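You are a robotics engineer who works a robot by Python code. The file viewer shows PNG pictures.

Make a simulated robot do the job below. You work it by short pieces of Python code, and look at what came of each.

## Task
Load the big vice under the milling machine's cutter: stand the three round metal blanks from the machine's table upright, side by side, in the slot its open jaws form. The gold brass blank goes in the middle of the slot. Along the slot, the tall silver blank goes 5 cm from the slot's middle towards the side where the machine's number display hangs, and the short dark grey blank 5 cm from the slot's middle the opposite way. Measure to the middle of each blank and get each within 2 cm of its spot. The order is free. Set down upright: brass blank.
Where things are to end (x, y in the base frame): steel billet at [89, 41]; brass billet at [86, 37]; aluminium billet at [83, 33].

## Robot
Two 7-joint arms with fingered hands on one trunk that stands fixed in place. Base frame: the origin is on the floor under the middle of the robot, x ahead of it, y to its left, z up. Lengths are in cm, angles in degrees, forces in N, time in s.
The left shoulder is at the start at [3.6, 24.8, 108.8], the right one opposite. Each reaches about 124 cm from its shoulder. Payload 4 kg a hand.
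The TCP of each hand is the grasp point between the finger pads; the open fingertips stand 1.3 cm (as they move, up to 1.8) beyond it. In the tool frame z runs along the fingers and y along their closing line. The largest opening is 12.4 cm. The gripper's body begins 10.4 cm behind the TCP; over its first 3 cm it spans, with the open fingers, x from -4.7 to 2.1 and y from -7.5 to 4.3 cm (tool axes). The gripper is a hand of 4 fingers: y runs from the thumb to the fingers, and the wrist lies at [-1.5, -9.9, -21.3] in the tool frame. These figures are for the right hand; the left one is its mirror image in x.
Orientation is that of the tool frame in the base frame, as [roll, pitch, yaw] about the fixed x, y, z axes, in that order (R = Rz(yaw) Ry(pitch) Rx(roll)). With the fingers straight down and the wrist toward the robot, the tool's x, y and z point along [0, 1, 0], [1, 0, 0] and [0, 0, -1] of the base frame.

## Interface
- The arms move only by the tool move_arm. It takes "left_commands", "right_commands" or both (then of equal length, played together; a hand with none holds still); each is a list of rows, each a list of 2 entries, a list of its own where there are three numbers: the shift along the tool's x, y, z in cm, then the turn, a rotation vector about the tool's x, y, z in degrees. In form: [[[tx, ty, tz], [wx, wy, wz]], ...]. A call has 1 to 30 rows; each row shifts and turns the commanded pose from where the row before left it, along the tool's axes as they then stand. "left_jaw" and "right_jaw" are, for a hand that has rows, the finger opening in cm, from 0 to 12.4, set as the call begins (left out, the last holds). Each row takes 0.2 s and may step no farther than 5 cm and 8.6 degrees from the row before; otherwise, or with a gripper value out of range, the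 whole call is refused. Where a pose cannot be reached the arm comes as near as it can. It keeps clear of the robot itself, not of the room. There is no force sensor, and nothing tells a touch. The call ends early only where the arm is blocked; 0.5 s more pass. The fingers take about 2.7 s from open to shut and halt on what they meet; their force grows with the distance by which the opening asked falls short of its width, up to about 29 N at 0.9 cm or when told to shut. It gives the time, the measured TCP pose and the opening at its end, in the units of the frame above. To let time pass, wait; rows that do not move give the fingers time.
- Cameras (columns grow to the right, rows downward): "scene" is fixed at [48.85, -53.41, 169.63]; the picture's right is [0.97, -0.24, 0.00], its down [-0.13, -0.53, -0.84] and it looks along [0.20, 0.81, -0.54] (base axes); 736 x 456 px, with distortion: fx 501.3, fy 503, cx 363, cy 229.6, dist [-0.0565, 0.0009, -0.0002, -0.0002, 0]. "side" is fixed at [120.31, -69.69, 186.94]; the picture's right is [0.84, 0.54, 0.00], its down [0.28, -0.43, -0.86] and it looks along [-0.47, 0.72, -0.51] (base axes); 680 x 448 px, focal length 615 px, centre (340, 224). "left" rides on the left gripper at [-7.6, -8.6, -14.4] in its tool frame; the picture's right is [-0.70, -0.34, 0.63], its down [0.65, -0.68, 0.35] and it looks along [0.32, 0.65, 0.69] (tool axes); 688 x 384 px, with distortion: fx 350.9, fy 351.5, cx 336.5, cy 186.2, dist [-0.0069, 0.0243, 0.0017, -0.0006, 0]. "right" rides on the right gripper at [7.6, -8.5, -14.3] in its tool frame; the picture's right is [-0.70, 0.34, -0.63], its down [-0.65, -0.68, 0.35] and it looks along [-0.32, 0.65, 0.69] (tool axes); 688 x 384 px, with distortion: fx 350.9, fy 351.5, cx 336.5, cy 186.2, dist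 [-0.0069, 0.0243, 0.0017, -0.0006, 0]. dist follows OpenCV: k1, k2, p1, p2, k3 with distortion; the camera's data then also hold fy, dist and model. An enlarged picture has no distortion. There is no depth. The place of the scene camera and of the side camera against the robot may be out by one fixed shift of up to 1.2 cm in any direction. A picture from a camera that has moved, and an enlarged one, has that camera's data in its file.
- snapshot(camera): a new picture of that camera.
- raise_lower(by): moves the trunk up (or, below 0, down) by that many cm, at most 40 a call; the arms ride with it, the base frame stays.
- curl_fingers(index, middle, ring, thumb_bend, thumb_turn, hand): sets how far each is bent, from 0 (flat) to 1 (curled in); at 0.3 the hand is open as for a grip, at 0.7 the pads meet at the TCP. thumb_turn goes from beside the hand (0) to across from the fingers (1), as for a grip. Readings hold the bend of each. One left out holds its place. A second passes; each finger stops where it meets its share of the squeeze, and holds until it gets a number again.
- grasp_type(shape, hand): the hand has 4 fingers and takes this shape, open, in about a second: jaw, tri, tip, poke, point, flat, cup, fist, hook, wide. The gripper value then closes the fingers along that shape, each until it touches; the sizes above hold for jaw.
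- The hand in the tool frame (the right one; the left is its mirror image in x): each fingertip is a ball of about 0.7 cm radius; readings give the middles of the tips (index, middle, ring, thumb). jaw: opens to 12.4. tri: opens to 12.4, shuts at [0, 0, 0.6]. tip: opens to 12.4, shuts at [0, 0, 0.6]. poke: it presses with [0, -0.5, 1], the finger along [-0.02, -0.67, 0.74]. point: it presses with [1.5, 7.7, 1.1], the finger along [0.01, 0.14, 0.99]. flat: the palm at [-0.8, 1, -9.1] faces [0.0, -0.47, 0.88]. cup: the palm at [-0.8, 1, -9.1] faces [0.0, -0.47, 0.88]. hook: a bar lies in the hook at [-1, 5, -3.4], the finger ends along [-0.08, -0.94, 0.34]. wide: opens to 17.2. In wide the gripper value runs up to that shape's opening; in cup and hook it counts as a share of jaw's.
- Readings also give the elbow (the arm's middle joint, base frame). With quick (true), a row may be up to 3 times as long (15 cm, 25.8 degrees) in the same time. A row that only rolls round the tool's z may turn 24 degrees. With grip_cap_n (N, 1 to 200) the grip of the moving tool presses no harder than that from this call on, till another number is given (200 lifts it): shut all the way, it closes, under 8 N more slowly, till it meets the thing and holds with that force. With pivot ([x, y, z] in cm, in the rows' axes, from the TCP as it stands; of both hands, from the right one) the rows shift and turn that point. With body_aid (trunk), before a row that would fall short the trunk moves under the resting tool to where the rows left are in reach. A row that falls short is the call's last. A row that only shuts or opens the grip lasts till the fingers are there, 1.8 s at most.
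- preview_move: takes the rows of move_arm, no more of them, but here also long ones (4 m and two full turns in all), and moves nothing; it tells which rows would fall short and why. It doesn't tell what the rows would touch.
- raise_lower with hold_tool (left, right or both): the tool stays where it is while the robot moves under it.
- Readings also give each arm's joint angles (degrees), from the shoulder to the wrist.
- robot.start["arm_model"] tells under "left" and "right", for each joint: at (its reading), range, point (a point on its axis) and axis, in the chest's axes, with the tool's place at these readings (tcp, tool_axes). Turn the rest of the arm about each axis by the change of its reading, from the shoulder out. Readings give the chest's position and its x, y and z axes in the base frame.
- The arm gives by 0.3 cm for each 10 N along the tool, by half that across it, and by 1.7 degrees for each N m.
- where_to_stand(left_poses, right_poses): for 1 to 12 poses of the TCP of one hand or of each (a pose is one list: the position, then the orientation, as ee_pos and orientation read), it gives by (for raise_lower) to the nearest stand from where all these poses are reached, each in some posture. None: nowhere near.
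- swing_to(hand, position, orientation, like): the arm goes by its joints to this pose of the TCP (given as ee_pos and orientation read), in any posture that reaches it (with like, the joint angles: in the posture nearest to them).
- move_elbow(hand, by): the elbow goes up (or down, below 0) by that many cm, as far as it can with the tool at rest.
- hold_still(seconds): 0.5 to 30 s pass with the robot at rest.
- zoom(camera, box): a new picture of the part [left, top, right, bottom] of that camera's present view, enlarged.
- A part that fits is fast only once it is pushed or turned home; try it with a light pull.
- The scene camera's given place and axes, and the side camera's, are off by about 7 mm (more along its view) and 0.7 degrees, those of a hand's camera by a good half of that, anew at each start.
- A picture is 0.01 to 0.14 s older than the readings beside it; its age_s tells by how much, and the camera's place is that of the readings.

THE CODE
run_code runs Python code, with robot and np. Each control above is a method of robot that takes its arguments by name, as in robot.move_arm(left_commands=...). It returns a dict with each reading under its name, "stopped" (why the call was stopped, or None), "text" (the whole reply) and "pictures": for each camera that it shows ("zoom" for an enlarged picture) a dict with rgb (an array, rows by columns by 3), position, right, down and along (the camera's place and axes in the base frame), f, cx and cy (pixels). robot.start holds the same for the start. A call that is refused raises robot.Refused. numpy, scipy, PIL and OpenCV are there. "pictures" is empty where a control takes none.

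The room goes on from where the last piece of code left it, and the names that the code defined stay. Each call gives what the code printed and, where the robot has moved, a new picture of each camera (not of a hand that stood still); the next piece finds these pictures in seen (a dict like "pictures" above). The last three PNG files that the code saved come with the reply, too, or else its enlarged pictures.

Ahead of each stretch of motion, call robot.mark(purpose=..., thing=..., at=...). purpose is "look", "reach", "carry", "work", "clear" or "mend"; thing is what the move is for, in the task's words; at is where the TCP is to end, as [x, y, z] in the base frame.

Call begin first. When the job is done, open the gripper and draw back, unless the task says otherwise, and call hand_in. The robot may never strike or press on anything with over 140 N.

Request:
begin()

```text
The code runs in /workdir/runs/start0.
time_s: 0.0
left_ee_pos: [57.43, 47.68, 136.97]
left_orientation: [-179.9, 0.1, 90.0]
left_finger_gap: 12.38
left_shape: jaw
left_bend: [0.3, 0.3, 0.3, 0.3, 0.98]
left_fingertips: [[-0.81, 6.88, 0.48], [0.86, 6.86, 0.51], [2.59, 6.97, 0.02], [0.0, -6.92, 0.11]]
left_joint angles: [5.1, 122.5, 36.3, 99.1, 113.4, -79.2, 27.1]
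left_elbow: [7.51, 67.42, 138.18]
right_ee_pos: [53.28, -5.39, 140.93]
right_orientation: [179.9, 0.0, 89.9]
right_finger_gap: 12.38
right_shape: jaw
right_bend: [0.3, 0.3, 0.3, 0.3, 0.98]
right_fingertips: [[0.82, 6.94, 0.55], [-0.93, 6.94, 0.53], [-2.61, 7.0, -0.04], [0.03, -6.83, 0.09]]
right_joint angles: [130.6, 29.2, -62.9, 101.6, -88.1, 115.3, -107.9]
right_elbow: [42.08, -47.05, 136.25]
trunk travel left (down, up): [-25.0, 22.8]
chest position: [0.01, 0.24, 109.18]
chest axes: [[0.9917, -0.0007, -0.1286], [0.0004, 1.0, -0.0022], [0.1286, 0.0022, 0.9917]]
at 0 s; pictures: scene, right, left, side
```

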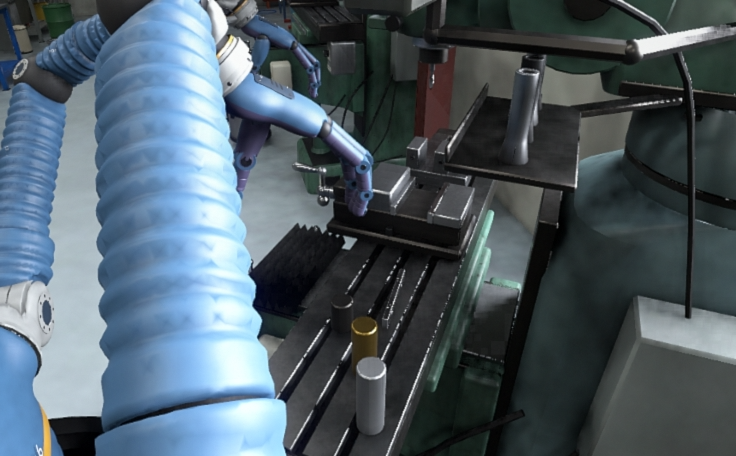

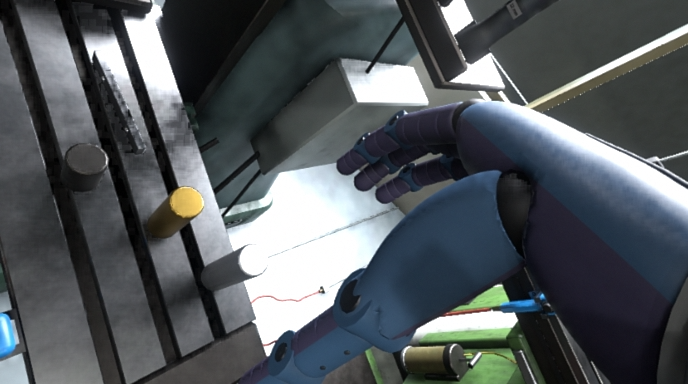

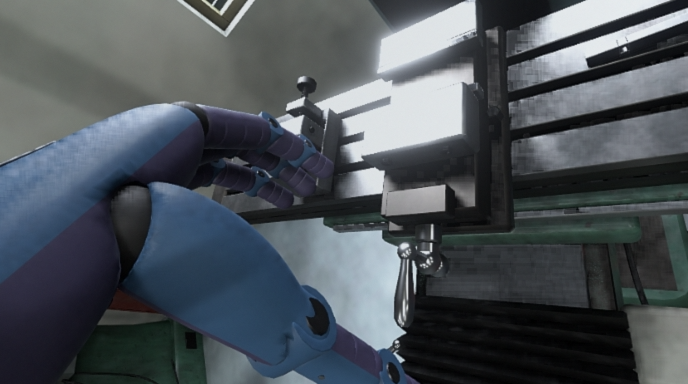

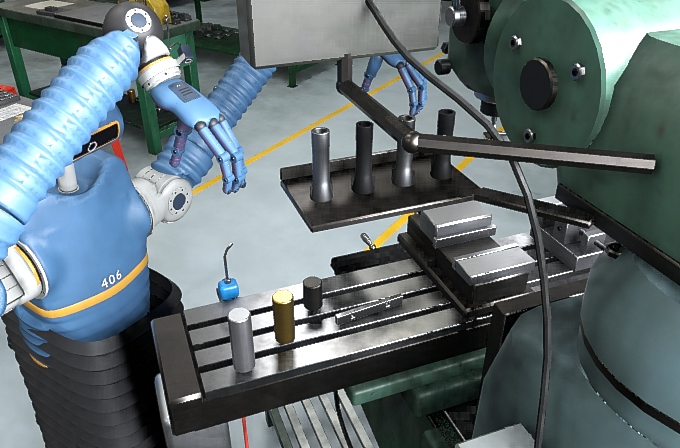

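```python
import numpy as np, cv2
from PIL import Image
print(robot.start.keys())
for k,v in robot.start['pictures'].items():
    print(k,{a:(b if a!='rgb' else b.shape) for a,b in v.items()})
print(robot.start['arm_model'])
print(robot.start['text'])
Z={}
Z['s1']=robot.zoom(camera='scene',box=[290,270,450,450])['pictures']['zoom']
Z['s2']=robot.zoom(camera='scene',box=[290,120,510,270])['pictures']['zoom']
Z['d1']=robot.zoom(camera='side',box=[200,260,360,390])['pictures']['zoom']
print({a:(b if a!='rgb' else b.shape) for a,b in Z['s1'].items()})
```

```text
dict_keys(['stopped', 'text', 'time_s', 'left_ee_pos', 'left_orientation', 'left_finger_gap', 'left_shape', 'left_bend', 'left_fingertips', 'left_joint angles', 'left_elbow', 'right_ee_pos', 'right_orientation', 'right_finger_gap', 'right_shape', 'right_bend', 'right_fingertips', 'right_joint angles', 'right_elbow', 'trunk travel left (down, up)', 'chest position', 'chest axes', 'pictures', 'arm_model'])
scene {'position': array([ 48.85, -53.41, 169.63]), 'right': array([ 0.9707, -0.2404,  0.    ]), 'down': array([-0.1306, -0.5273, -0.8396]), 'along': array([ 0.2018,  0.815 , -0.5432]), 'f': 501.3, 'cx': 363.0, 'cy': 229.6, 'fy': 503.0, 'dist': array([-0.0565,  0.0009, -0.0002, -0.0002,  0.    ]), 'model': 'radial', 'age_s': 0.1, 'rgb': (456, 736, 3)}
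right {'position': array([ 44.91,   2.11, 155.26]), 'right': array([ 0.336 , -0.6971,  0.6334]), 'down': array([-0.6824, -0.6437, -0.3464]), 'along': array([ 0.6492, -0.3158, -0.6919]), 'f': 350.9, 'cx': 336.5, 'cy': 186.2, 'fy': 351.5, 'dist': array([-0.0069,  0.0243,  0.0017, -0.0006,  0.    ]), 'model': 'radial', 'age_s': 0.023, 'rgb': (384, 688, 3)}
left {'position': array([ 48.94,  40.13, 151.49]), 'right': array([-0.338 , -0.6953, -0.6344]), 'down': array([-0.6818,  0.6455, -0.3443]), 'along': array([ 0.6488,  0.3162, -0.6922]), 'f': 350.9, 'cx': 336.5, 'cy': 186.2, 'fy': 351.5, 'dist': array([-0.0069,  0.0243,  0.0017, -0.0006,  0.    ]), 'model': 'radial', 'age_s': 0.034, 'rgb': (384, 688, 3)}
side {'position': array([120.31, -69.69, 186.94]), 'right': array([0.8386, 0.5447, 0.    ]), 'down': array([ 0.2787, -0.4291, -0.8592]), 'along': array([-0.468 ,  0.7206, -0.5116]), 'f': 615.4, 'cx': 340.0, 'cy': 224.0, 'age_s': 0.076, 'rgb': (448, 680, 3)}
{'left': {'at': [5.13, 122.47, 36.28, 99.11, 113.41, -79.25, 27.06], 'range': [[-66.0, 170.0], [-23.0, 147.0], [-147.0, 147.0], [2.0, 144.0], [-164.0, 164.0], [-115.0, 115.0], [-172.0, 172.0]], 'point': [[3.56, 16.03, 0.2], [3.56, 24.56, 0.22], [2.78, 37.71, 8.58], [3.72, 67.21, 30.19], [15.57, 63.18, 39.82], [40.2, 48.56, 55.47], [44.06, 48.58, 51.55]], 'axis': [[0.0003, -1.0, -0.0022], [0.9957, 0.0001, 0.0931], [0.0502, -0.8425, -0.5363], [0.6523, 0.4343, -0.6212], [-0.7547, 0.448, -0.4793], [-0.3235, -0.8897, -0.3222], [-0.7015, -0.003, 0.7126]], 'slides': [False, False, False, False, False, False, False], 'tcp': [52.82, 47.14, 35.63], 'tool_axes': [[-0.0008, 1.0, 0.0034], [0.9913, 0.0003, 0.1314], [0.1314, 0.0035, -0.9913]]}, 'right': {'at': [130.57, 29.22, -62.91, 101.59, -88.09, 115.34, -107.86], 'range': [[-66.0,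 170.0], [-23.0, 147.0], [-147.0, 147.0], [2.0, 144.0], [-164.0, 164.0], [-115.0, 115.0], [-172.0, 172.0]], 'point': [[3.57, -16.52, 0.13], [3.58, -25.05, 0.11], [13.89, -32.68, 8.98], [38.06, -47.65, 32.0], [38.88, -35.65, 42.23], [35.54, -7.65, 58.66], [39.4, -7.63, 54.74]], 'axis': [[0.0003, -1.0, -0.0022], [0.6533, 0.0019, -0.7571], [0.6609, -0.4892, 0.5691], [-0.7498, -0.3989, 0.5279], [-0.1022, 0.8581, 0.5032], [-0.6784, 0.3099, -0.6662], [0.7013, 0.0029, -0.7128]], 'slides': [False, False, False, False, False, False, False], 'tcp': [48.16, -6.06, 38.83], 'tool_axes': [[0.0004, 1.0, 0.0044], [0.9914, -0.001, 0.1311], [0.1311, 0.0043, -0.9914]]}}
time_s: 0.0
left_ee_pos: [57.43, 47.68, 136.97]
left_orientation: [-179.9, 0.1, 90.0]
left_finger_gap: 12.38
left_shape: jaw
left_bend: [0.3, 0.3, 0.3, 0.3, 0.98]
left_fingertips: [[-0.81, 6.88, 0.48], [0.86, 6.86, 0.51], [2.59, 6.97, 0.02], [0.0, -6.92, 0.11]]
left_joint angles: [5.1, 122.5, 36.3, 99.1, 113.4, -79.2, 27.1]
left_elbow: [7.51, 67.42, 138.18]
right_ee_pos: [53.28, -5.39, 140.93]
right_orientation: [179.9, 0.0, 89.9]
right_finger_gap: 12.38
right_shape: jaw
right_bend: [0.3, 0.3, 0.3, 0.3, 0.98]
right_fingertips: [[0.82, 6.94, 0.55], [-0.93, 6.94, 0.53], [-2.61, 7.0, -0.04], [0.03, -6.83, 0.09]]
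right_joint angles: [130.6, 29.2, -62.9, 101.6, -88.1, 115.3, -107.9]
right_elbow: [42.08, -47.05, 136.25]
trunk travel left (down, up): [-25.0, 22.8]
chest position: [0.01, 0.24, 109.18]
chest axes: [[0.9917, -0.0007, -0.1286], [0.0004, 1.0, -0.0022], [0.1286, 0.0022, 0.9917]]
{'position': array([ 48.85, -53.41, 169.63]), 'right': array([ 0.9707, -0.2404,  0.    ]), 'down': array([-0.1306, -0.5273, -0.8396]), 'along': array([ 0.2018,  0.815 , -0.5432]), 'f': 1249.8, 'cx': 350.0, 'cy': -100.5, 'age_s': 0.1, 'rgb': (454, 736, 3)}
at 0 s; pictures: 002_zoom.png, 003_zoom.png, 004_zoom.png
```

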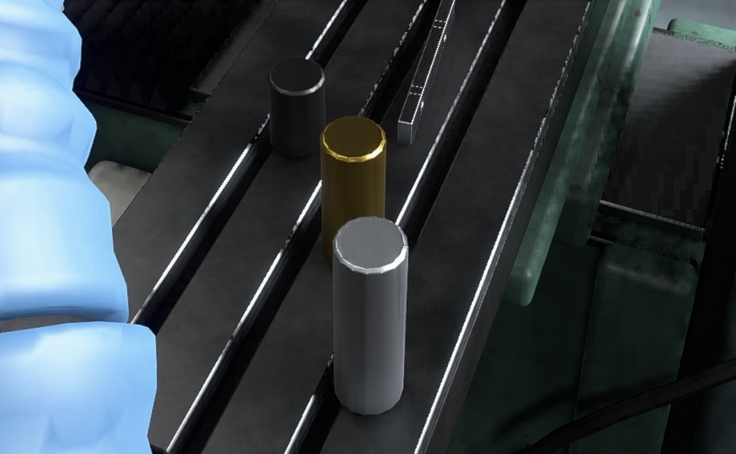

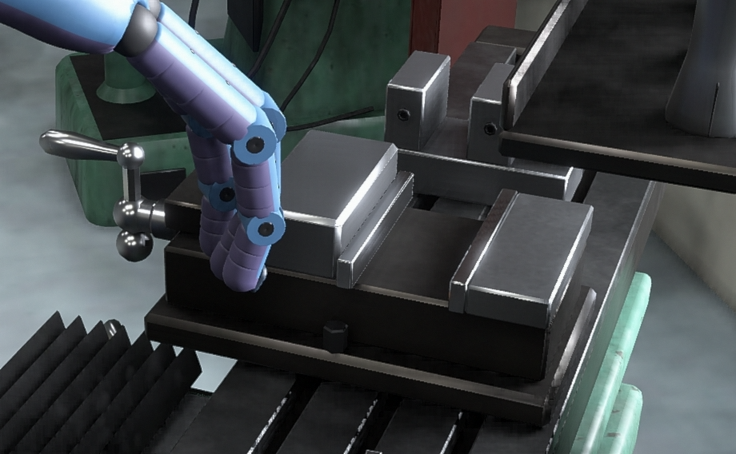

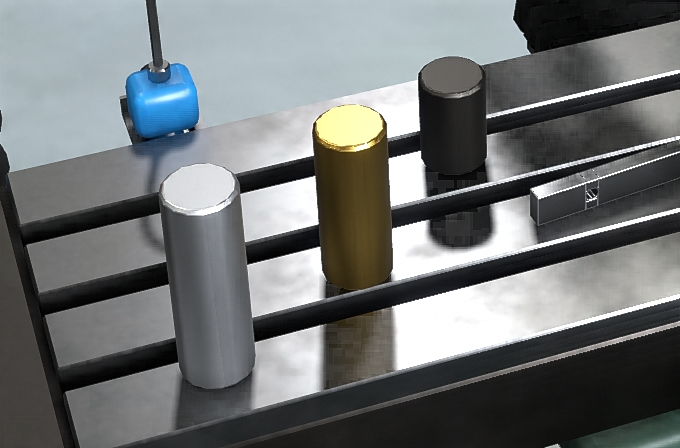

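```python
Z['d2']=robot.zoom(camera='side',box=[380,180,560,320])['pictures']['zoom']
Z['r1']=robot.zoom(camera='right',box=[30,120,300,310])['pictures']['zoom']
Z['l1']=robot.zoom(camera='left',box=[300,0,560,190])['pictures']['zoom']
```

```text
at 0 s; pictures: 005_zoom.png, 006_zoom.png, 007_zoom.png
```

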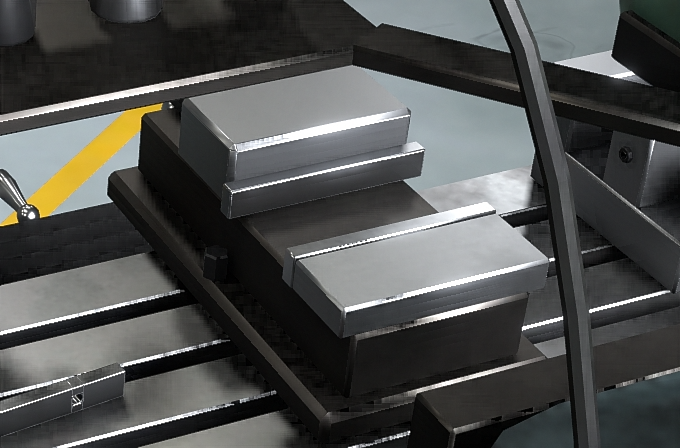

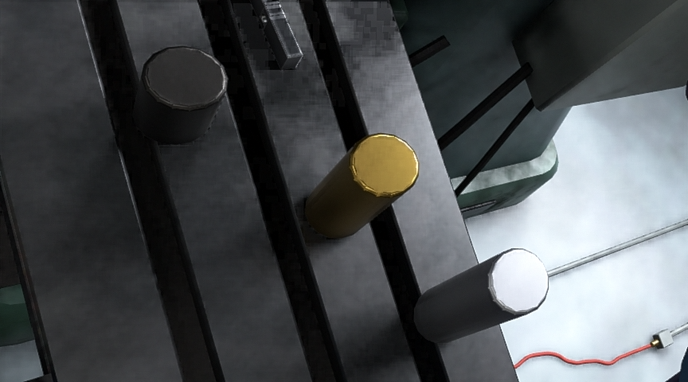

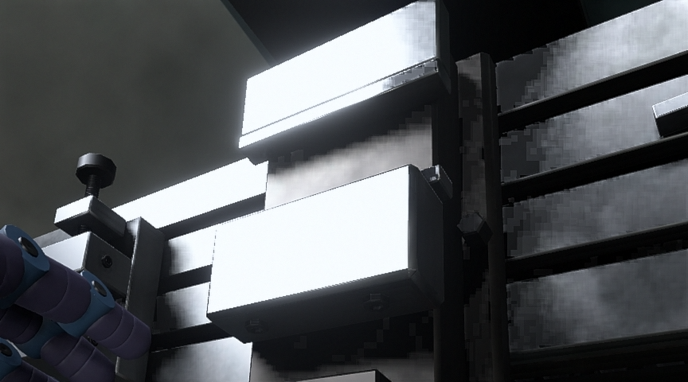

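```python
def ray(p,u,v):
    f=p['f']; fy=p.get('fy',f) 
    x=(u-p['cx'])/f; y=(v-p['cy'])/fy
    if p.get('dist') is not None:
        K=np.array([[f,0,p['cx']],[0,fy,p['cy']],[0,0,1]])
        x,y=cv2.undistortPoints(np.array([[[u,v]]],float),K,np.array(p['dist']))[0,0]
    d=x*np.array(p['right'])+y*np.array(p['down'])+np.array(p['along'])
    return np.array(p['position'],float),d/np.linalg.norm(d)
def proj(p,X):
    d=np.array(X,float)-p['position']
    x,y,z=d@p['right'],d@p['down'],d@p['along']
    x/=z;y/=z
    if p.get('dist') is not None:
        k1,k2,p1,p2,k3=p['dist']; r2=x*x+y*y
        s=1+k1*r2+k2*r2*r2+k3*r2**3
        x,y=x*s+2*p1*x*y+p2*(r2+2*x*x), y*s+p1*(r2+2*y*y)+2*p2*x*y
    return np.array([p['cx']+p['f']*x,p['cy']+p.get('fy',p['f'])*y])
def tri(*obs):
    A=np.zeros((3,3));b=np.zeros(3);rs=[]
    for p,u,v in obs:
        o,d=ray(p,u,v);M=np.eye(3)-np.outer(d,d);A+=M;b+=M@o;rs.append((o,M))
    X=np.linalg.solve(A,b)
    return X.round(2),[round(float(np.linalg.norm(M@(X-o))),2) for o,M in rs]
def onz(p,u,v,z):
    o,d=ray(p,u,v);return (o+d*(z-o[2])/d[2]).round(2)
S=robot.start['pictures']
tops={'dark':[(Z['s1'],297,76),(Z['d1'],452.5,76),(Z['r1'],184,79)],
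'brass':[(Z['s1'],353.5,138),(Z['d1'],350,127),(Z['r1'],384.5,164)],
'silver':[(Z['s1'],371,244),(Z['d1'],200,188),(Z['r1'],518,281)]}
for k,o in tops.items():
    print(k,tri(*o),tri(o[0],o[1]),tri(o[0],o[2]),tri(o[1],o[2]))
# vice
print('mov jaw plate top near end (slot side)',tri((Z['s2'],350,262),(Z['d2'],231,189)))
print('mov jaw plate top far end (slot side)',tri((Z['s2'],413,175),(Z['d2'],424,147)))
print('fix jaw plate top near end (slot side)',tri((Z['s2'],451,281),(Z['d2'],286,249)))
print('fix jaw plate top far end (slot side)',tri((Z['s2'],503,190),(Z['d2'],489,203)))
print('fix block outer near',tri((Z['s2'],549,305),(Z['d2'],343,310)))
print('fix block outer far',tri((Z['s2'],593,206),(Z['d2'],547,260)))
print('mov block top near',tri((Z['s2'],337,222),(Z['d2'],233,146),(Z['l1'],412,166)))
print('mov block top far',tri((Z['s2'],396,146),(Z['d2'],409,109),(Z['l1'],217,226)))
print('mov plate bottom near',tri((Z['s2'],349,288),(Z['d2'],230,219)))
```

```text
dark (array([ 61.47,  10.52, 113.98]), [0.78, 0.37, 0.54]) (array([ 61.03,  11.21, 113.25]), [0.44, 0.44]) (array([ 61.49,  10.46, 113.7 ]), [0.64, 0.64]) (array([ 61.81,  10.45, 114.55]), [0.02, 0.02])
brass (array([6.2620e+01, 9.0000e-02, 1.1761e+02]), [0.64, 0.22, 0.63]) (array([ 62.27,   0.16, 117.29]), [0.33, 0.33]) (array([ 62.84,   0.21, 117.15]), [0.59, 0.59]) (array([ 62.83,   0.14, 118.07]), [0.29, 0.29])
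silver (array([ 61.03,  -9.49, 119.27]), [0.56, 0.43, 0.77]) (array([ 60.72,  -9.86, 119.36]), [0.27, 0.27]) (array([ 61.4 ,  -9.31, 118.63]), [0.56, 0.56]) (array([ 61.15,  -9.33, 119.67]), [0.53, 0.53])
mov jaw plate top near end (slot side) (array([ 77.18,  33.86, 116.9 ]), [0.56, 0.56])
mov jaw plate top far end (slot side) (array([ 85.96,  46.02, 116.73]), [0.7, 0.7])
fix jaw plate top near end (slot side) (array([ 83.08,  29.54, 116.86]), [0.43, 0.43])
fix jaw plate top far end (slot side) (array([ 91.94,  42.23, 116.44]), [0.56, 0.56])
fix block outer near (array([ 88.59,  25.6 , 116.57]), [0.49, 0.49])
fix block outer far (array([ 97.28,  37.66, 116.62]), [0.45, 0.45])
mov block top near (array([ 76.7 ,  35.09, 119.6 ]), [0.67, 0.41, 0.41])
mov block top far (array([ 84.59,  45.76, 119.6 ]), [0.79, 0.57, 0.29])
mov plate bottom near (array([ 77.26,  34.01, 114.57]), [0.47, 0.47])
at 0 s; pictures: none, as the robot has not moved
```

```python
Z['s3']=robot.zoom(camera='scene',box=[330,0,660,205])['pictures']['zoom']
Z['d3']=robot.zoom(camera='side',box=[230,0,600,245])['pictures']['zoom']
Z['d4']=robot.zoom(camera='side',box=[420,30,570,170])['pictures']['zoom']
```

```text
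at 0 s; pictures: 008_zoom.png, 009_zoom.png, 010_zoom.png
```

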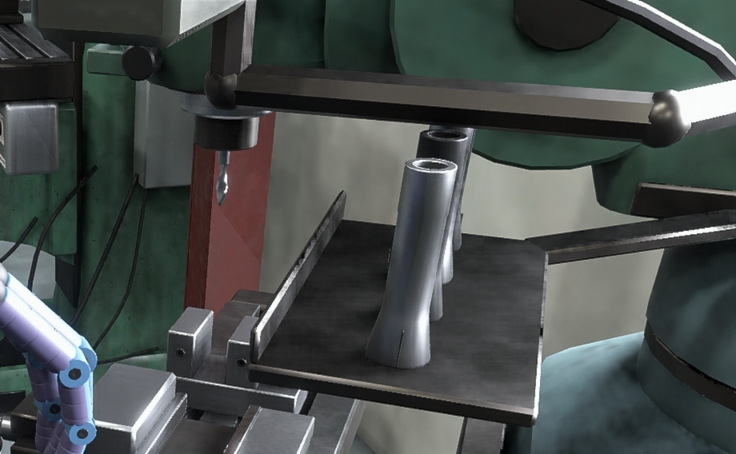

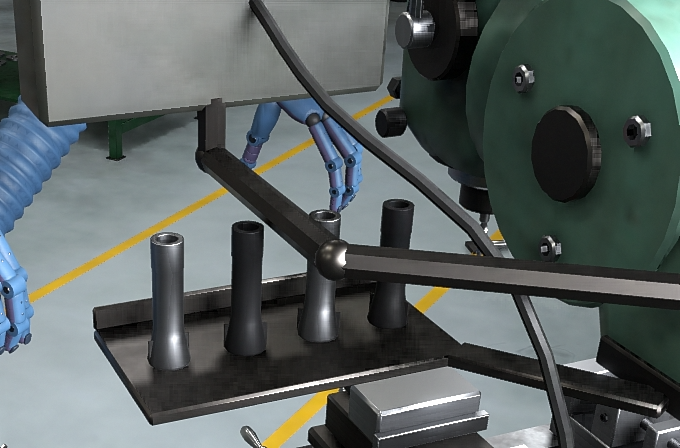

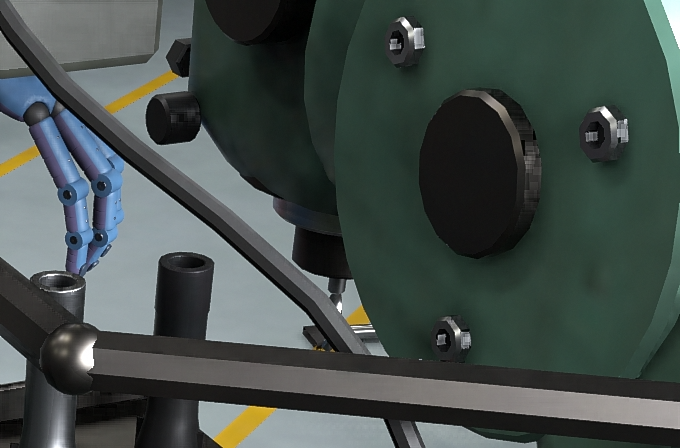

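```python
print('cutter tip',tri((Z['s3'],221,205),(Z['d4'],339,315)))
print('chuck bottom',tri((Z['s3'],226,146),(Z['d4'],335,268)))
print('knob',tri((Z['s3'],140,63),(Z['d4'],170,118)))
print('tray near-front corner',tri((Z['s3'],250,372),(Z['d3'],95,335)))
print('tray near-front lip top',tri((Z['s3'],254,326),(Z['d3'],95,309)))
print('tray near-back corner',tri((Z['s3'],535,420),(Z['d3'],153,419)))
print('tray far-back corner',tri((Z['s3'],548,252),(Z['d3'],461,350)))
for z in (136,138,140): print('tray far-front lip top',onz(Z['s3'],344,191,z))
print('display elbow',tri((Z['s3'],222,88),(Z['d3'],207,160)))
print('arm ball',tri((Z['s3'],668,117),(Z['d3'],332,258)))
print('display bottom corner',tri((Z['s3'],165,45),(Z['d3'],47,124)))
print('holder1 top',tri((Z['s3'],431,165),(Z['d3'],167,238)))
for z in (150,152,154): print('display far bottom corner',onz(Z['d3'],384,88,z))
# blank bottoms
for k,(a,b) in {'silver':((369,396),(218,368)),'brass':((353,250),(358,272)),'dark':((298,143),(454,160))}.items():
    print(k,tri((Z['s1'],*a),(Z['d1'],*b)))
for k,p,w,X in [('dark','s1',56,(61.5,10.5,114)),('brass','s1',66,(62.6,0,117.6)),('silver','s1',76,(61,-9.5,119.3)),('dark','d1',68,(61.5,10.5,114)),('brass','d1',75,(62.6,0,117.6)),('silver','d1',81,(61,-9.5,119.3))]:
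    P=Z[p]; print(k,w/P['f']*((np.array(X)-P['position'])@P['along']))
from scipy.spatial.transform import Rotation as Rot
def pose(r,h): 
    return np.array(r[h+'_ee_pos'],float),Rot.from_euler('xyz',r[h+'_orientation'],degrees=True).as_matrix()
for h in ('left','right'):
    p,R=pose(robot.start,h)
    for t in robot.start[h+'_fingertips']:
        X=p+R@np.array(t); print(h,X.round(1),proj(S['scene'],X).round(1),proj(S['side'],X).round(1))
```

```text
cutter tip (array([ 85.11,  38.5 , 140.96]), [1.59, 1.59])
chuck bottom (array([ 84.93,  37.27, 145.43]), [0.49, 0.49])
knob (array([ 75.53,  33.33, 153.57]), [0.64, 0.64])
tray near-front corner (array([ 69.44,  -7.25, 145.91]), [0.25, 0.25])
tray near-front lip top (array([ 69.5 ,  -7.11, 148.26]), [0.15, 0.15])
tray near-back corner (array([ 80.62, -15.12, 145.79]), [0.23, 0.23])
tray far-back corner (array([ 95.17,   5.38, 146.  ]), [0.57, 0.57])
tray far-front lip top [103.79  49.9  136.  ]
tray far-front lip top [100.52  43.75 138.  ]
tray far-front lip top [ 97.26  37.61 140.  ]
display elbow (array([ 71.82,   5.57, 157.07]), [0.31, 0.31])
arm ball (array([ 90.02,  -7.5 , 157.38]), [0.26, 0.26])
display bottom corner (array([ 64.64,  -5.61, 161.54]), [0.43, 0.43])
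holder1 top (array([ 77.17,  -8.02, 156.08]), [0.3, 0.3])
display far bottom corner [ 63.01  59.55 150.  ]
display far bottom corner [ 66.12  52.55 152.  ]
display far bottom corner [ 69.22  45.55 154.  ]
silver (array([ 60.65, -10.04, 107.2 ]), [0.43, 0.43])
brass (array([ 62.28,   0.18, 107.33]), [0.19, 0.19])
dark (array([ 60.95,  11.19, 107.03]), [0.44, 0.44])
dark 3.8022304496719475
brass 3.937746308209313
silver 3.987766823491759
dark 3.9315567278042347
brass 3.985380192371163
silver 4.038146097411476
left [ 64.3  46.9 136.5] [318.8  97.8] [414.8 123.3]
left [ 64.3  48.5 136.4] [317.4  95.5] [418.1 121. ]
left [ 64.4  50.3 136.9] [316.5  90.7] [422.2 116.7]
left [ 50.5  47.7 136.9] [250.6 100.2] [363.2 108.6]
right [ 60.2  -4.6 140.4] [357.  206.3] [247.1 194.8]
right [ 60.2  -6.3 140.4] [360.5 213.8] [239.8 199. ]
right [ 60.3  -8.  141. ] [364.6 217. ] [232.7 200.2]
right [ 46.5  -5.3 140.8] [235.4 221.8] [181.7 173.5]
at 0 s; pictures: none, as the robot has not moved
```

```python
def overlay(p,pts,name,rad=0.7,col=(255,0,0),gain=1.0):
    im=np.clip(255*(p['rgb']/255.)**(1/gain),0,255).astype(np.uint8).copy()
    for X in pts:
        uv=proj(p,X); d=(np.array(X)-p['position'])@p['along']
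        cv2.circle(im,(int(round(uv[0])),int(round(uv[1]))),max(1,int(round(rad*p['f']/d))),col,1)
    if name: Image.fromarray(im).save(name)
    return im
def tipsw(r,h):
    p,R=pose(r,h); return [p+R@np.array(t) for t in r[h+'_fingertips']]
TT=tipsw(robot.start,'left')+tipsw(robot.start,'right')
Z['s4']=robot.zoom(camera='scene',box=[220,130,400,240])['pictures']['zoom']
Z['d5']=robot.zoom(camera='side',box=[130,100,280,215])['pictures']['zoom']
Z['d6']=robot.zoom(camera='side',box=[340,50,450,135])['pictures']['zoom']
Z['s5']=robot.zoom(camera='scene',box=[230,20,350,115])['pictures']['zoom']
overlay(Z['s4'],TT,'a.png');overlay(Z['d5'],TT,'b.png')
Image.fromarray(np.vstack([overlay(Z['d6'],TT,None),overlay(Z['s5'],TT,None)[:,:680]])).save('c.png')
```

```text
at 0 s; pictures: a.png, b.png, c.png
```

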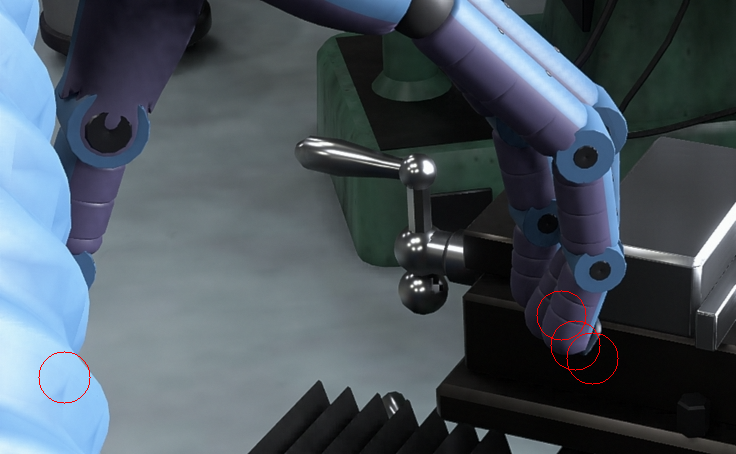

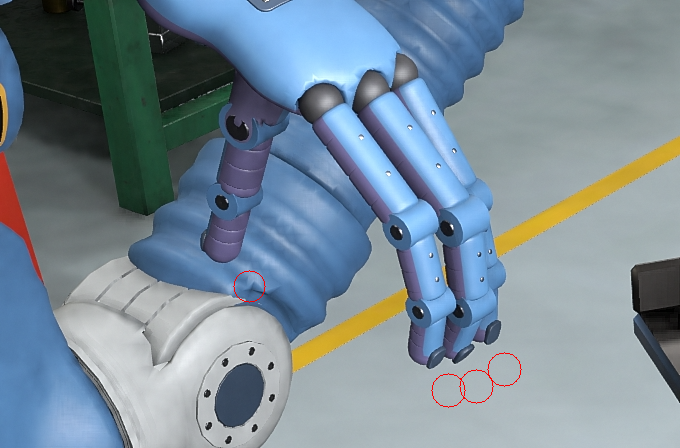

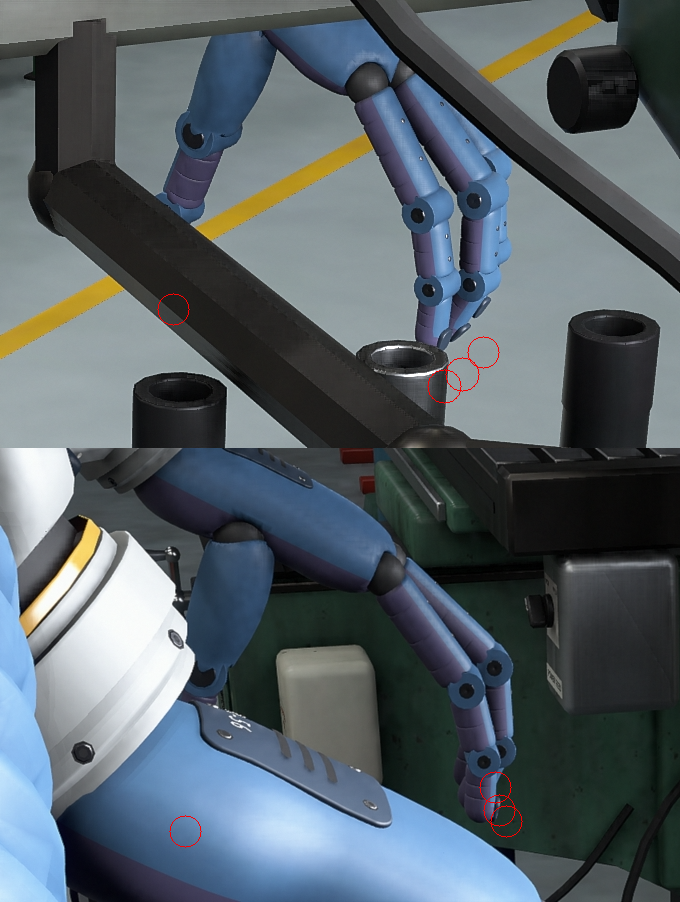

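```python
Z['r2']=robot.zoom(camera='right',box=[220,110,480,384])['pictures']['zoom']
Z['l2']=robot.zoom(camera='left',box=[230,100,470,384])['pictures']['zoom']
Z['r3']=robot.zoom(camera='right',box=[0,0,260,170])['pictures']['zoom']
overlay(Z['r2'],TT[4:],'a.png',gain=1.5);overlay(Z['l2'],TT[:4],'b.png',gain=1.5);overlay(Z['r3'],[],'c.png',gain=1.8)
```

```text
at 0 s; pictures: a.png, b.png, c.png
```

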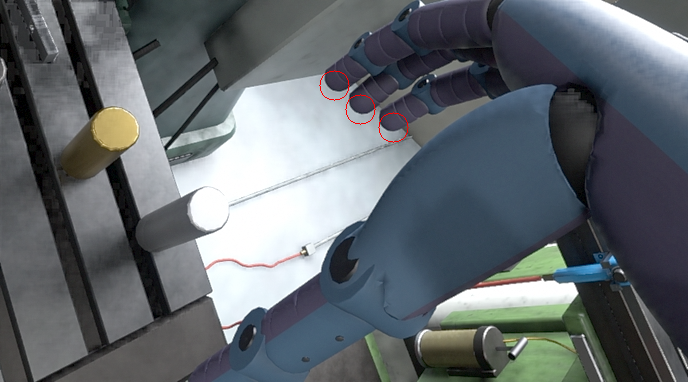

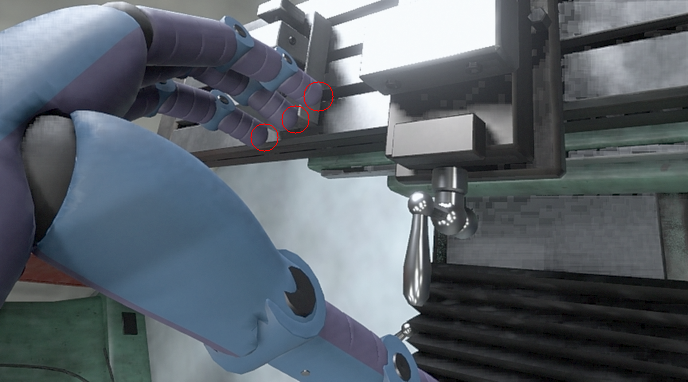

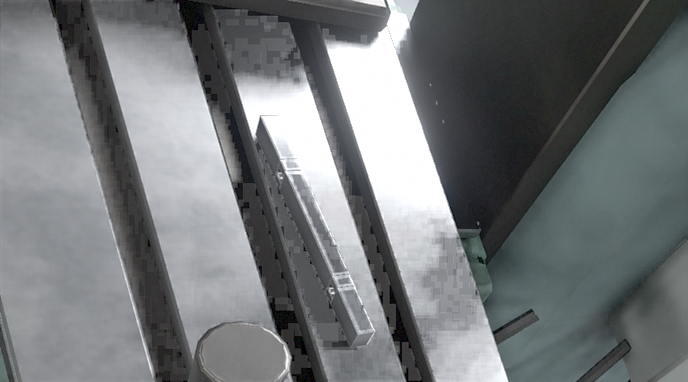

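```python
from scipy.optimize import least_squares
CAM={'s':'scene','d':'side','r':'right','l':'left'}
def corr(p,c,shift):
    q=dict(p); Rc=np.array([p['right'],p['down'],p['along']],float).T
    Rn=Rc@Rot.from_rotvec(np.radians(c[3:6])).as_matrix()
    q['position']=np.array(p['position'])+Rc@c[:3]+shift
    q['right'],q['down'],q['along']=Rn.T
    return q
PTS={
'dark':[('s1',297,76),('d1',452.5,76),('r1',184,79)],
'brass':[('s1',353.5,138),('d1',350,127),('r1',384.5,164)],
'silver':[('s1',371,244),('d1',200,188),('r1',518,281)],
'mpn':[('s2',350,262),('d2',231,189)],
'mpf':[('s2',413,175),('d2',424,147)],
'fpn':[('s2',451,281),('d2',286,249),('l1',437,62)],
'fpf':[('s2',503,190),('d2',489,203),('l1',239,147)],
'fbn':[('s2',549,305),('d2',343,310)],
'fbf':[('s2',593,206),('d2',547,260),('l1',246,80)],
'mbn':[('s2',337,222),('d2',233,146),('l1',412,166)],
'mbf':[('s2',396,146),('d2',409,109),('l1',217,226)],
'mbf2':[('s2',308,129),('d2',353,66),('l1',207,316)],
'mpb':[('s2',349,288),('d2',230,219)],
'ball':[('s4',417,171),('d2',28,213),('l2',419,203)],
'tray1':[('s3',254,326),('d3',95,309)],
'tray2':[('s3',535,420),('d3',153,419)],
'armball':[('s3',668,117),('d3',332,258)],
'holder':[('s3',431,165),('d3',167,238)],
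'lev1':[('s1',411,123),('d1',540,198),('r3',374,331)],
'lev2':[('s1',398,121),('d1',531,188),('r3',357,333)],
}
KN=[(TT[4],'s4',534,300),(TT[5],'s4',552,323),(TT[6],'s4',574,335),
(TT[6],'d5',426,350),(TT[5],'d5',455,347),(TT[4],'d5',484,328),(TT[7],'d5',221,245),
(TT[0],'d6',432,340),(TT[1],'d6',450,330),(TT[0],'s5',478,357),
(TT[4],'r2',336,79),(TT[5],'r2',362,103),(TT[6],'r2',393,119),
(TT[0],'l2',314,95),(TT[1],'l2',288,117),(TT[2],'l2',258,135)]
def BA(PTS,KN,extra=None,verbose=True):
    names=list(PTS); X0=np.array([tri(*[(Z[a],u,v) for a,u,v in PTS[n]])[0] for n in names])
    order='sdrl'
    def cams(x):
        return {k:corr(Z[k],x[6*order.index(k[0]):6*order.index(k[0])+6],x[24:27] if k[0] in 'sd' else np.zeros(3)) for k in Z}
    def res(x):
        C=cams(x); X=x[27:].reshape(-1,3); r=[]
        for n,P in zip(names,X):
            for a,u,v in PTS[n]:
                d=(P-C[a]['position'])@C[a]['along']
                r+=list((proj(C[a],P)-(u,v))*d/C[a]['f']/0.12)
        for P,a,u,v in KN:
            d=(P-C[a]['position'])@C[a]['along']
            r+=list((proj(C[a],P)-(u,v))*d/C[a]['f']/(0.2 if a[0] in 'sd' else 0.15))
        for i in range(4):
            s=1 if i<2 else 0.55
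            r+=list(x[6*i:6*i+3]/(np.array([.4,.4,.7])*s))+list(x[6*i+3:6*i+6]/(0.5*s))
        r+=list(x[24:27]/0.6)
        D=dict(zip(names,X))
        zs=np.array([D[n][2] for n in ('mpn','mpf','fpn','fpf')]); r+=list((zs-zs.mean())/0.1)
        if extra: r+=extra(D)
        return np.array(r)
    o=least_squares(res,np.r_[np.zeros(27),X0.ravel()],loss='soft_l1')
    D=dict(zip(names,o.x[27:].reshape(-1,3)))
    if verbose:
        print('cost',o.cost,len(o.fun)); print(o.x[:24].reshape(4,6).round(2),o.x[24:27].round(2))
        for n in names: print(n,D[n].round(2))
    return o.x[:27],D
CX,D=BA(PTS,KN)
def fix(p,k):
    i='sdrl'.index(k); return corr(p,CX[6*i:6*i+6],CX[24:27] if k in 'sd' else np.zeros(3))
print('slot mid',(D['mpn']+D['mpf']+D['fpn']+D['fpf'])/4)
```

```text
cost 235.47079920586668 167
[[ 0.13  0.17  0.58  0.5   0.58 -0.23]
 [-0.02 -0.05  0.65 -0.31  0.26 -0.12]
 [-0.04  0.28 -0.69 -0.01 -0.23  0.08]
 [ 0.11  0.07 -0.22 -0.01  0.57  0.09]] [ 0.05  0.34 -1.29]
dark [ 62.16  11.24 112.33]
brass [ 63.32   0.43 116.23]
silver [ 61.66  -9.36 118.1 ]
mpn [ 78.24  33.32 116.28]
mpf [ 86.96  45.17 116.29]
fpn [ 84.11  28.91 116.36]
fpf [ 92.77  41.07 116.24]
fbn [ 89.46  25.17 116.  ]
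fbf [ 98.13  37.2  116.08]
mbn [ 77.55  34.65 118.68]
mbf [ 85.48  45.49 118.63]
mbf2 [ 79.82  49.48 118.66]
mpb [ 78.33  33.5  113.97]
ball [ 66.12  51.04 117.22]
tray1 [ 70.18  -6.84 146.92]
tray2 [ 81.23 -14.83 144.55]
armball [ 90.48  -7.42 156.16]
holder [ 77.74  -7.8  154.73]
lev1 [ 69.74   8.75 108.55]
lev2 [ 68.9    9.22 108.56]
slot mid [ 85.51678593  37.11902279 116.29065761]
at 0 s; pictures: none, as the robot has not moved
```

```python
def resid(PTS,KN,D):
    for n in PTS:
        out=[]
        for a,u,v in PTS[n]:
            c=fix(Z[a],a[0]); d=(D[n]-c['position'])@c['along']; out.append((a,((proj(c,D[n])-(u,v))*d/c['f']).round(2).tolist()))
        print(n,out)
    for P,a,u,v in KN:
        c=fix(Z[a],a[0]); d=(P-c['position'])@c['along']; print(a,((proj(c,P)-(u,v))*d/c['f']).round(2))
resid(PTS,KN,D)
Z['l3']=robot.zoom(camera='left',box=[360,0,500,100])['pictures']['zoom']
Z['s6']=robot.zoom(camera='scene',box=[370,160,490,235])['pictures']['zoom']
Z['d7']=robot.zoom(camera='side',box=[410,195,540,285])['pictures']['zoom']
```

```text
dark [('s1', [-0.02, -0.03]), ('d1', [-0.03, 0.05]), ('r1', [0.01, -0.04])]
brass [('s1', [-0.01, -0.0]), ('d1', [0.04, -0.01]), ('r1', [0.01, 0.04])]
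silver [('s1', [-0.06, 0.02]), ('d1', [0.07, -0.0]), ('r1', [0.05, 0.01])]
mpn [('s2', [-0.0, -0.08]), ('d2', [-0.02, 0.06])]
mpf [('s2', [-0.02, -0.17]), ('d2', [-0.02, 0.14])]
fpn [('s2', [0.14, 0.03]), ('d2', [0.02, -0.03]), ('l1', [0.1, 0.26])]
fpf [('s2', [0.09, -0.05]), ('d2', [-0.15, -0.01]), ('l1', [-0.05, 0.0])]
fbn [('s2', [-0.01, -0.03]), ('d2', [-0.01, 0.03])]
fbf [('s2', [-0.08, 0.06]), ('d2', [0.15, -0.06]), ('l1', [0.06, -0.03])]
mbn [('s2', [-0.07, 0.01]), ('d2', [-0.01, 0.04]), ('l1', [-0.06, -0.05])]
mbf [('s2', [-0.08, -0.07]), ('d2', [0.01, 0.14]), ('l1', [-0.02, -0.04])]
mbf2 [('s2', [0.03, 0.09]), ('d2', [0.0, -0.1]), ('l1', [-0.0, 0.01])]
mpb [('s2', [0.0, 0.02]), ('d2', [0.0, -0.02])]
ball [('s4', [-0.03, 0.07]), ('d2', [11.72, -14.05]), ('l2', [0.24, -0.02])]
tray1 [('s3', [0.02, 0.13]), ('d3', [0.01, -0.13])]
tray2 [('s3', [0.0, 0.01]), ('d3', [0.0, -0.01])]
armball [('s3', [0.01, 0.04]), ('d3', [0.0, -0.05])]
holder [('s3', [-0.0, -0.01]), ('d3', [-0.0, 0.01])]
lev1 [('s1', [0.09, 0.03]), ('d1', [-0.09, -0.01]), ('r3', [-0.05, -0.06])]
lev2 [('s1', [0.05, -0.01]), ('d1', [-0.02, -0.0]), ('r3', [-0.03, 0.01])]
s4 [ 0.06 -0.24]
s4 [-0.03 -0.04]
s4 [-0.16 -0.04]
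d5 [-0.05  0.06]
d5 [-0.07  0.02]
d5 [-0.07  0.12]
d5 [0.11 0.1 ]
d6 [-0.06  0.04]
d6 [-0.07 -0.02]
s5 [0.08 0.1 ]
r2 [0.   0.03]
r2 [-0.02  0.02]
r2 [0.02 0.1 ]
l2 [-0.15 -0.01]
l2 [0.   0.04]
l2 [-0.04  0.02]
at 0 s; pictures: 018_zoom.png, 019_zoom.png, 020_zoom.png
```

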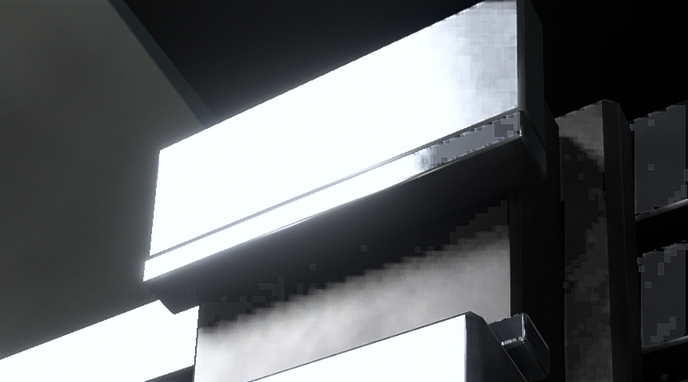

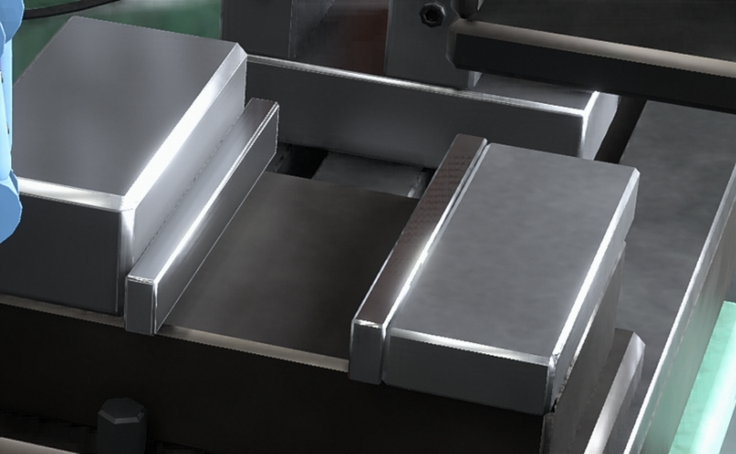

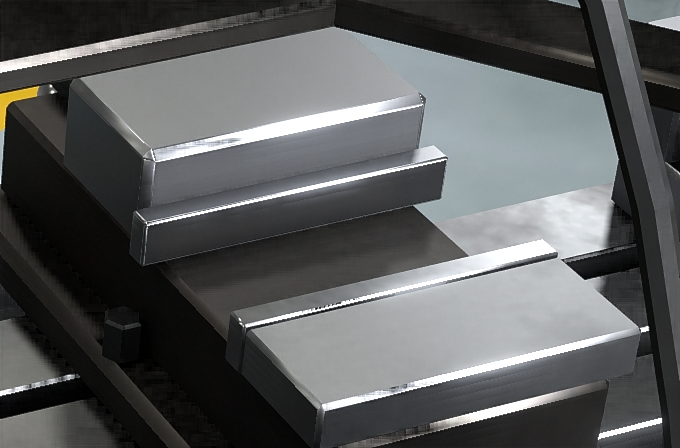

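```python
PTS['ball']=[('s4',417,171),('l2',419,203)]
PTS['mpn']=[('s6',154,281),('d7',146,222),('l3',524,315)]
PTS['mpf']=[('s6',278,102),('d7',446,157)]
PTS['fpn']=[('s6',353,320),('d7',233,313),('l3',521,134)]
PTS['fpf']=[('s6',458,134),('d7',541,239),('l3',144,281)]
PTS['mpb']=[('s6',153,334),('d7',144,265)]
PTS['mbn']=[('s6',129,205),('d7',150,156),('l3',471,313)]
CX,D=BA(PTS,KN)
mid=(D['mpn']+D['mpf']+D['fpn']+D['fpf'])/4
u=(D['mpf']-D['mpn']+D['fpf']-D['fpn']);u[2]=0;u/=np.linalg.norm(u);v=np.array([u[1],-u[0],0])
print('mid',mid,'yaw',np.degrees(np.arctan2(u[1],u[0])))
def uvz(X): X=np.array(X); return np.round([(X-mid)@u,(X-mid)@v,X[2]],2)
for n in ('mpn','mpf','fpn','fpf','mpb','mbn','mbf','fbn','fbf'): print(n,uvz(D[n]))
F={k:fix(Z[k],k[0]) for k in Z}
for z in (113.6,113.9,114.2):
    print('z',z)
    for a,px in [('s6',(163,324)),('s6',(348,359)),('s6',(265,171)),('s6',(418,199)),('d7',(413,206)),('d7',(466,254)),('d7',(165,264)),('d7',(215,312)),('l3',(197,310)),('l3',(195,380)),('l3',(510,200)),('l3',(510,312))]:
        print('  ',a,px,uvz(onz(F[a],*px,z)))
for k,(a,b) in {'silver':((369,396),(218,368)),'brass':((353,250),(358,272)),'dark':((298,143),(454,160))}.items():
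    print(k,tri((F['s1'],*a),(F['d1'],*b)))
for n,o in {'cutter':(('s3',221,205),('d4',339,315)),'chuck':(('s3',226,146),('d4',335,268)),'knob':(('s3',140,63),('d4',170,118)),'tray nf':(('s3',250,372),('d3',95,335)),'tray fb':(('s3',548,252),('d3',461,350)),'disp':(('s3',165,45),('d3',47,124)),'dispelbow':(('s3',222,88),('d3',207,160))}.items():
    X,e=tri(*[(F[a],x,y) for a,x,y in o]); print(n,X,e,uvz(X))
```

```text
cost 15.518968216098312 167
[[ 0.04  0.24  0.36  0.39  0.57 -0.14]
 [ 0.12 -0.06  0.36 -0.42  0.16 -0.13]
 [-0.04  0.27 -0.76 -0.06 -0.24  0.02]
 [ 0.09  0.07 -0.23 -0.03  0.57  0.04]] [ 0.15  0.33 -1.07]
dark [ 62.15  11.26 112.17]
brass [ 63.31   0.42 116.1 ]
silver [ 61.65  -9.41 117.98]
mpn [ 78.35  33.29 116.12]
mpf [ 87.08  45.26 116.14]
fpn [ 84.15  29.11 116.12]
fpf [ 92.77  41.12 116.15]
fbn [ 89.57  25.21 115.86]
fbf [ 98.27  37.22 115.97]
mbn [ 77.75  34.6  118.49]
mbf [ 85.57  45.52 118.54]
mbf2 [ 79.89  49.52 118.57]
mpb [ 78.45  33.37 113.94]
ball [ 66.24  51.3  117.14]
tray1 [ 70.25  -6.87 146.98]
tray2 [ 81.35 -14.89 144.6 ]
armball [ 90.64  -7.45 156.25]
holder [ 77.85  -7.84 154.83]
lev1 [ 69.76   8.76 108.36]
lev2 [ 68.92   9.24 108.37]
mid [ 85.58776628  37.19724201 116.13135519] yaw 54.120882559215104
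mpn [ -7.41  -3.58 116.12]
mpf [  7.41  -3.52 116.14]
fpn [ -7.39   3.58 116.12]
fpf [  7.39   3.52 116.15]
mpb [ -7.29  -3.54 113.94]
mbn [ -6.7   -4.83 118.49]
mbf [  6.74  -4.89 118.54]
fbn [ -7.38  10.25 115.86]
fbf [  7.45  10.27 115.97]
z 113.6
   s6 (163, 324) [ -5.99  -3.59 113.6 ]
   s6 (348, 359) [ -5.81   3.1  113.6 ]
   s6 (265, 171) [  6.49  -3.59 113.6 ]
   s6 (418, 199) [  6.52   2.44 113.6 ]
   d7 (413, 206) [  6.41  -3.98 113.6 ]
   d7 (466, 254) [  6.39   0.14 113.6 ]
   d7 (165, 264) [ -6.09  -3.79 113.6 ]
   d7 (215, 312) [ -5.92   0.17 113.6 ]
   l3 (197, 310) [  6.45   3.47 113.6 ]
   l3 (195, 380) [6.240e+00 2.000e-02 1.136e+02]
   l3 (510, 200) [ -6.16   3.35 113.6 ]
   l3 (510, 312) [ -6.15  -1.35 113.6 ]
z 113.9
   s6 (163, 324) [ -6.47  -3.44 113.9 ]
   s6 (348, 359) [ -6.3    3.21 113.9 ]
   s6 (265, 171) [  5.93  -3.45 113.9 ]
   s6 (418, 199) [  5.96   2.55 113.9 ]
   d7 (413, 206) [  6.11  -3.59 113.9 ]
   d7 (466, 254) [  6.09   0.52 113.9 ]
   d7 (165, 264) [ -6.34  -3.4  113.9 ]
   d7 (215, 312) [ -6.17   0.54 113.9 ]
   l3 (197, 310) [  6.25   3.19 113.9 ]
   l3 (195, 380) [  6.03  -0.23 113.9 ]
   l3 (510, 200) [ -6.26   3.08 113.9 ]
   l3 (510, 312) [ -6.24  -1.59 113.9 ]
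z 114.2
   s6 (163, 324) [ -6.96  -3.29 114.2 ]
   s6 (348, 359) [ -6.79   3.32 114.2 ]
   s6 (265, 171) [  5.38  -3.3  114.2 ]
   s6 (418, 199) [  5.4    2.66 114.2 ]
   d7 (413, 206) [  5.8   -3.19 114.2 ]
   d7 (466, 254) [  5.8    0.89 114.2 ]
   d7 (165, 264) [ -6.59  -3.01 114.2 ]
   d7 (215, 312) [ -6.42   0.91 114.2 ]
   l3 (197, 310) [  6.04   2.92 114.2 ]
   l3 (195, 380) [  5.83  -0.48 114.2 ]
   l3 (510, 200) [ -6.37   2.79 114.2 ]
   l3 (510, 312) [ -6.36  -1.83 114.2 ]
silver (array([ 61.7 ,  -9.7 , 105.98]), [0.09, 0.09])
brass (array([ 63.39,   0.37, 106.23]), [0.18, 0.18])
dark (array([ 62.13,  11.26, 106.01]), [0.02, 0.02])
cutter [ 85.99  37.96 140.02] [1.09, 1.09] [ 8.5000e-01 -1.2000e-01  1.4002e+02]
chuck [ 85.77  36.67 144.48] [0.0, 0.0] [ -0.32   0.46 144.48]
knob [ 76.38  32.89 152.43] [0.16, 0.16] [ -8.89  -4.94 152.43]
tray nf [ 70.21  -7.   144.63] [0.04, 0.04] [-44.82  13.44 144.63]
tray fb [ 95.85   5.24 145.04] [0.24, 0.24] [-19.88  27.04 145.04]
disp [ 65.31  -5.36 160.16] [0.12, 0.12] [-46.37   8.51 160.16]
dispelbow [ 72.55   5.62 155.8 ] [0.04, 0.04] [-33.23   7.94 155.8 ]
at 0 s; pictures: none, as the robot has not moved
```

```python
from scipy.spatial.transform import Slerp
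def RR(psi,th):
    a,t=np.radians(psi),np.radians(th)
    uu=np.array([np.cos(a),np.sin(a),0]);vv=np.array([np.sin(a),-np.cos(a),0]);zz=np.array([0,0,1.])
    return np.array([np.cos(t)*uu+np.sin(t)*zz,vv,np.sin(t)*uu-np.cos(t)*zz]).T
def eul(R): return Rot.from_matrix(R).as_euler('xyz',degrees=True).round(2).tolist()
def W(uu,vv,z): X=mid+uu*u+vv*v; return np.array([X[0],X[1],z])
def rows_from(p0,R0,poses):
    rows=[];p,R=p0,R0
    for q,Q in poses:
        rows.append([(R.T@(q-p)).round(4).tolist(),np.degrees(Rot.from_matrix(R.T@Q).as_rotvec()).round(4).tolist()]);p,R=q,Q
    return rows
p0,R0=pose(robot.start,'right')
for th in (20,25,30,35):
  for psi in (54,65):
    P=[list(W(4.8,0,z))+eul(RR(psi,th)) for z in (119,122)]
    r=robot.where_to_stand(right_poses=P); print(th,psi,r['text'][:200])
r=robot.preview_move(right_commands=rows_from(p0,R0,[(np.array([62.15,11.26,120]),RR(90,25)),(np.array([62.15,11.26,111.3]),RR(90,25)),(np.array([62.15,11.26,122]),RR(90,25)),(W(-10,0,122.5),RR(54,25)),(W(4.8,0,121),RR(54,25)),(W(4.8,0,119),RR(54,25))]))
print(r)
# hand geometry
def totool(X): return (R0.T@(np.array(X)-p0)).round(1)
for n,a,b in [('ring knuckle',(428,15),(322,100)),('ring pip',(587,157),(397,232)),('ring dip',(599,270),(419,313)),('thumb mp',(108,131),(237,127))]:
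    X,e=tri((F['s4'],*a),(F['d5'],*b)); print(n,totool(X),e)
```

```text
20 54 by: None
20 65 by: None
25 54 by: None
25 65 by: None
30 54 by: None
30 65 by: 20.0
35 54 by: 20.0
35 65 by: 20.0
{'stopped': None, 'text': 'right hand would fall short: row 5, 6 (row 5: joint 2 at its end (1 is at the shoulder); short by 2.2 cm and 0.0 degrees; the last pose is in reach with the trunk moved by 15.0 cm; with body_aid the robot looks for a place from which the rows are in reach)\nright fingertips at the last pose, as now bent (base frame): [[94.3, 37.7, 119.1], [93.4, 36.4, 118.4], [92.5, 34.9, 118.1], [82.6, 45.0, 119.2]]', 'right hand would fall short': 'row 5, 6 (row 5: joint 2 at its end (1 is at the shoulder); short by 2.2 cm and 0.0 degrees; the last pose is in reach with the trunk moved by 15.0 cm; with body_aid the robot looks for a place from which the rows are in reach)', 'right fingertips at the last pose, as now bent (base frame)': [[94.3, 37.7, 119.1], [93.4, 36.4, 118.4], [92.5, 34.9, 118.1], [82.6, 45.0, 119.2]], 'pictures': {}}
ring knuckle [-3.2  3.5 -9.8] [0.28, 0.28]
ring pip [-3.7  7.2 -5.7] [0.03, 0.03]
ring dip [-3.4  7.6 -2.3] [0.02, 0.02]
thumb mp [-0.8 -4.  -6.3] [0.06, 0.06]
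at 0 s; pictures: scene, side
```

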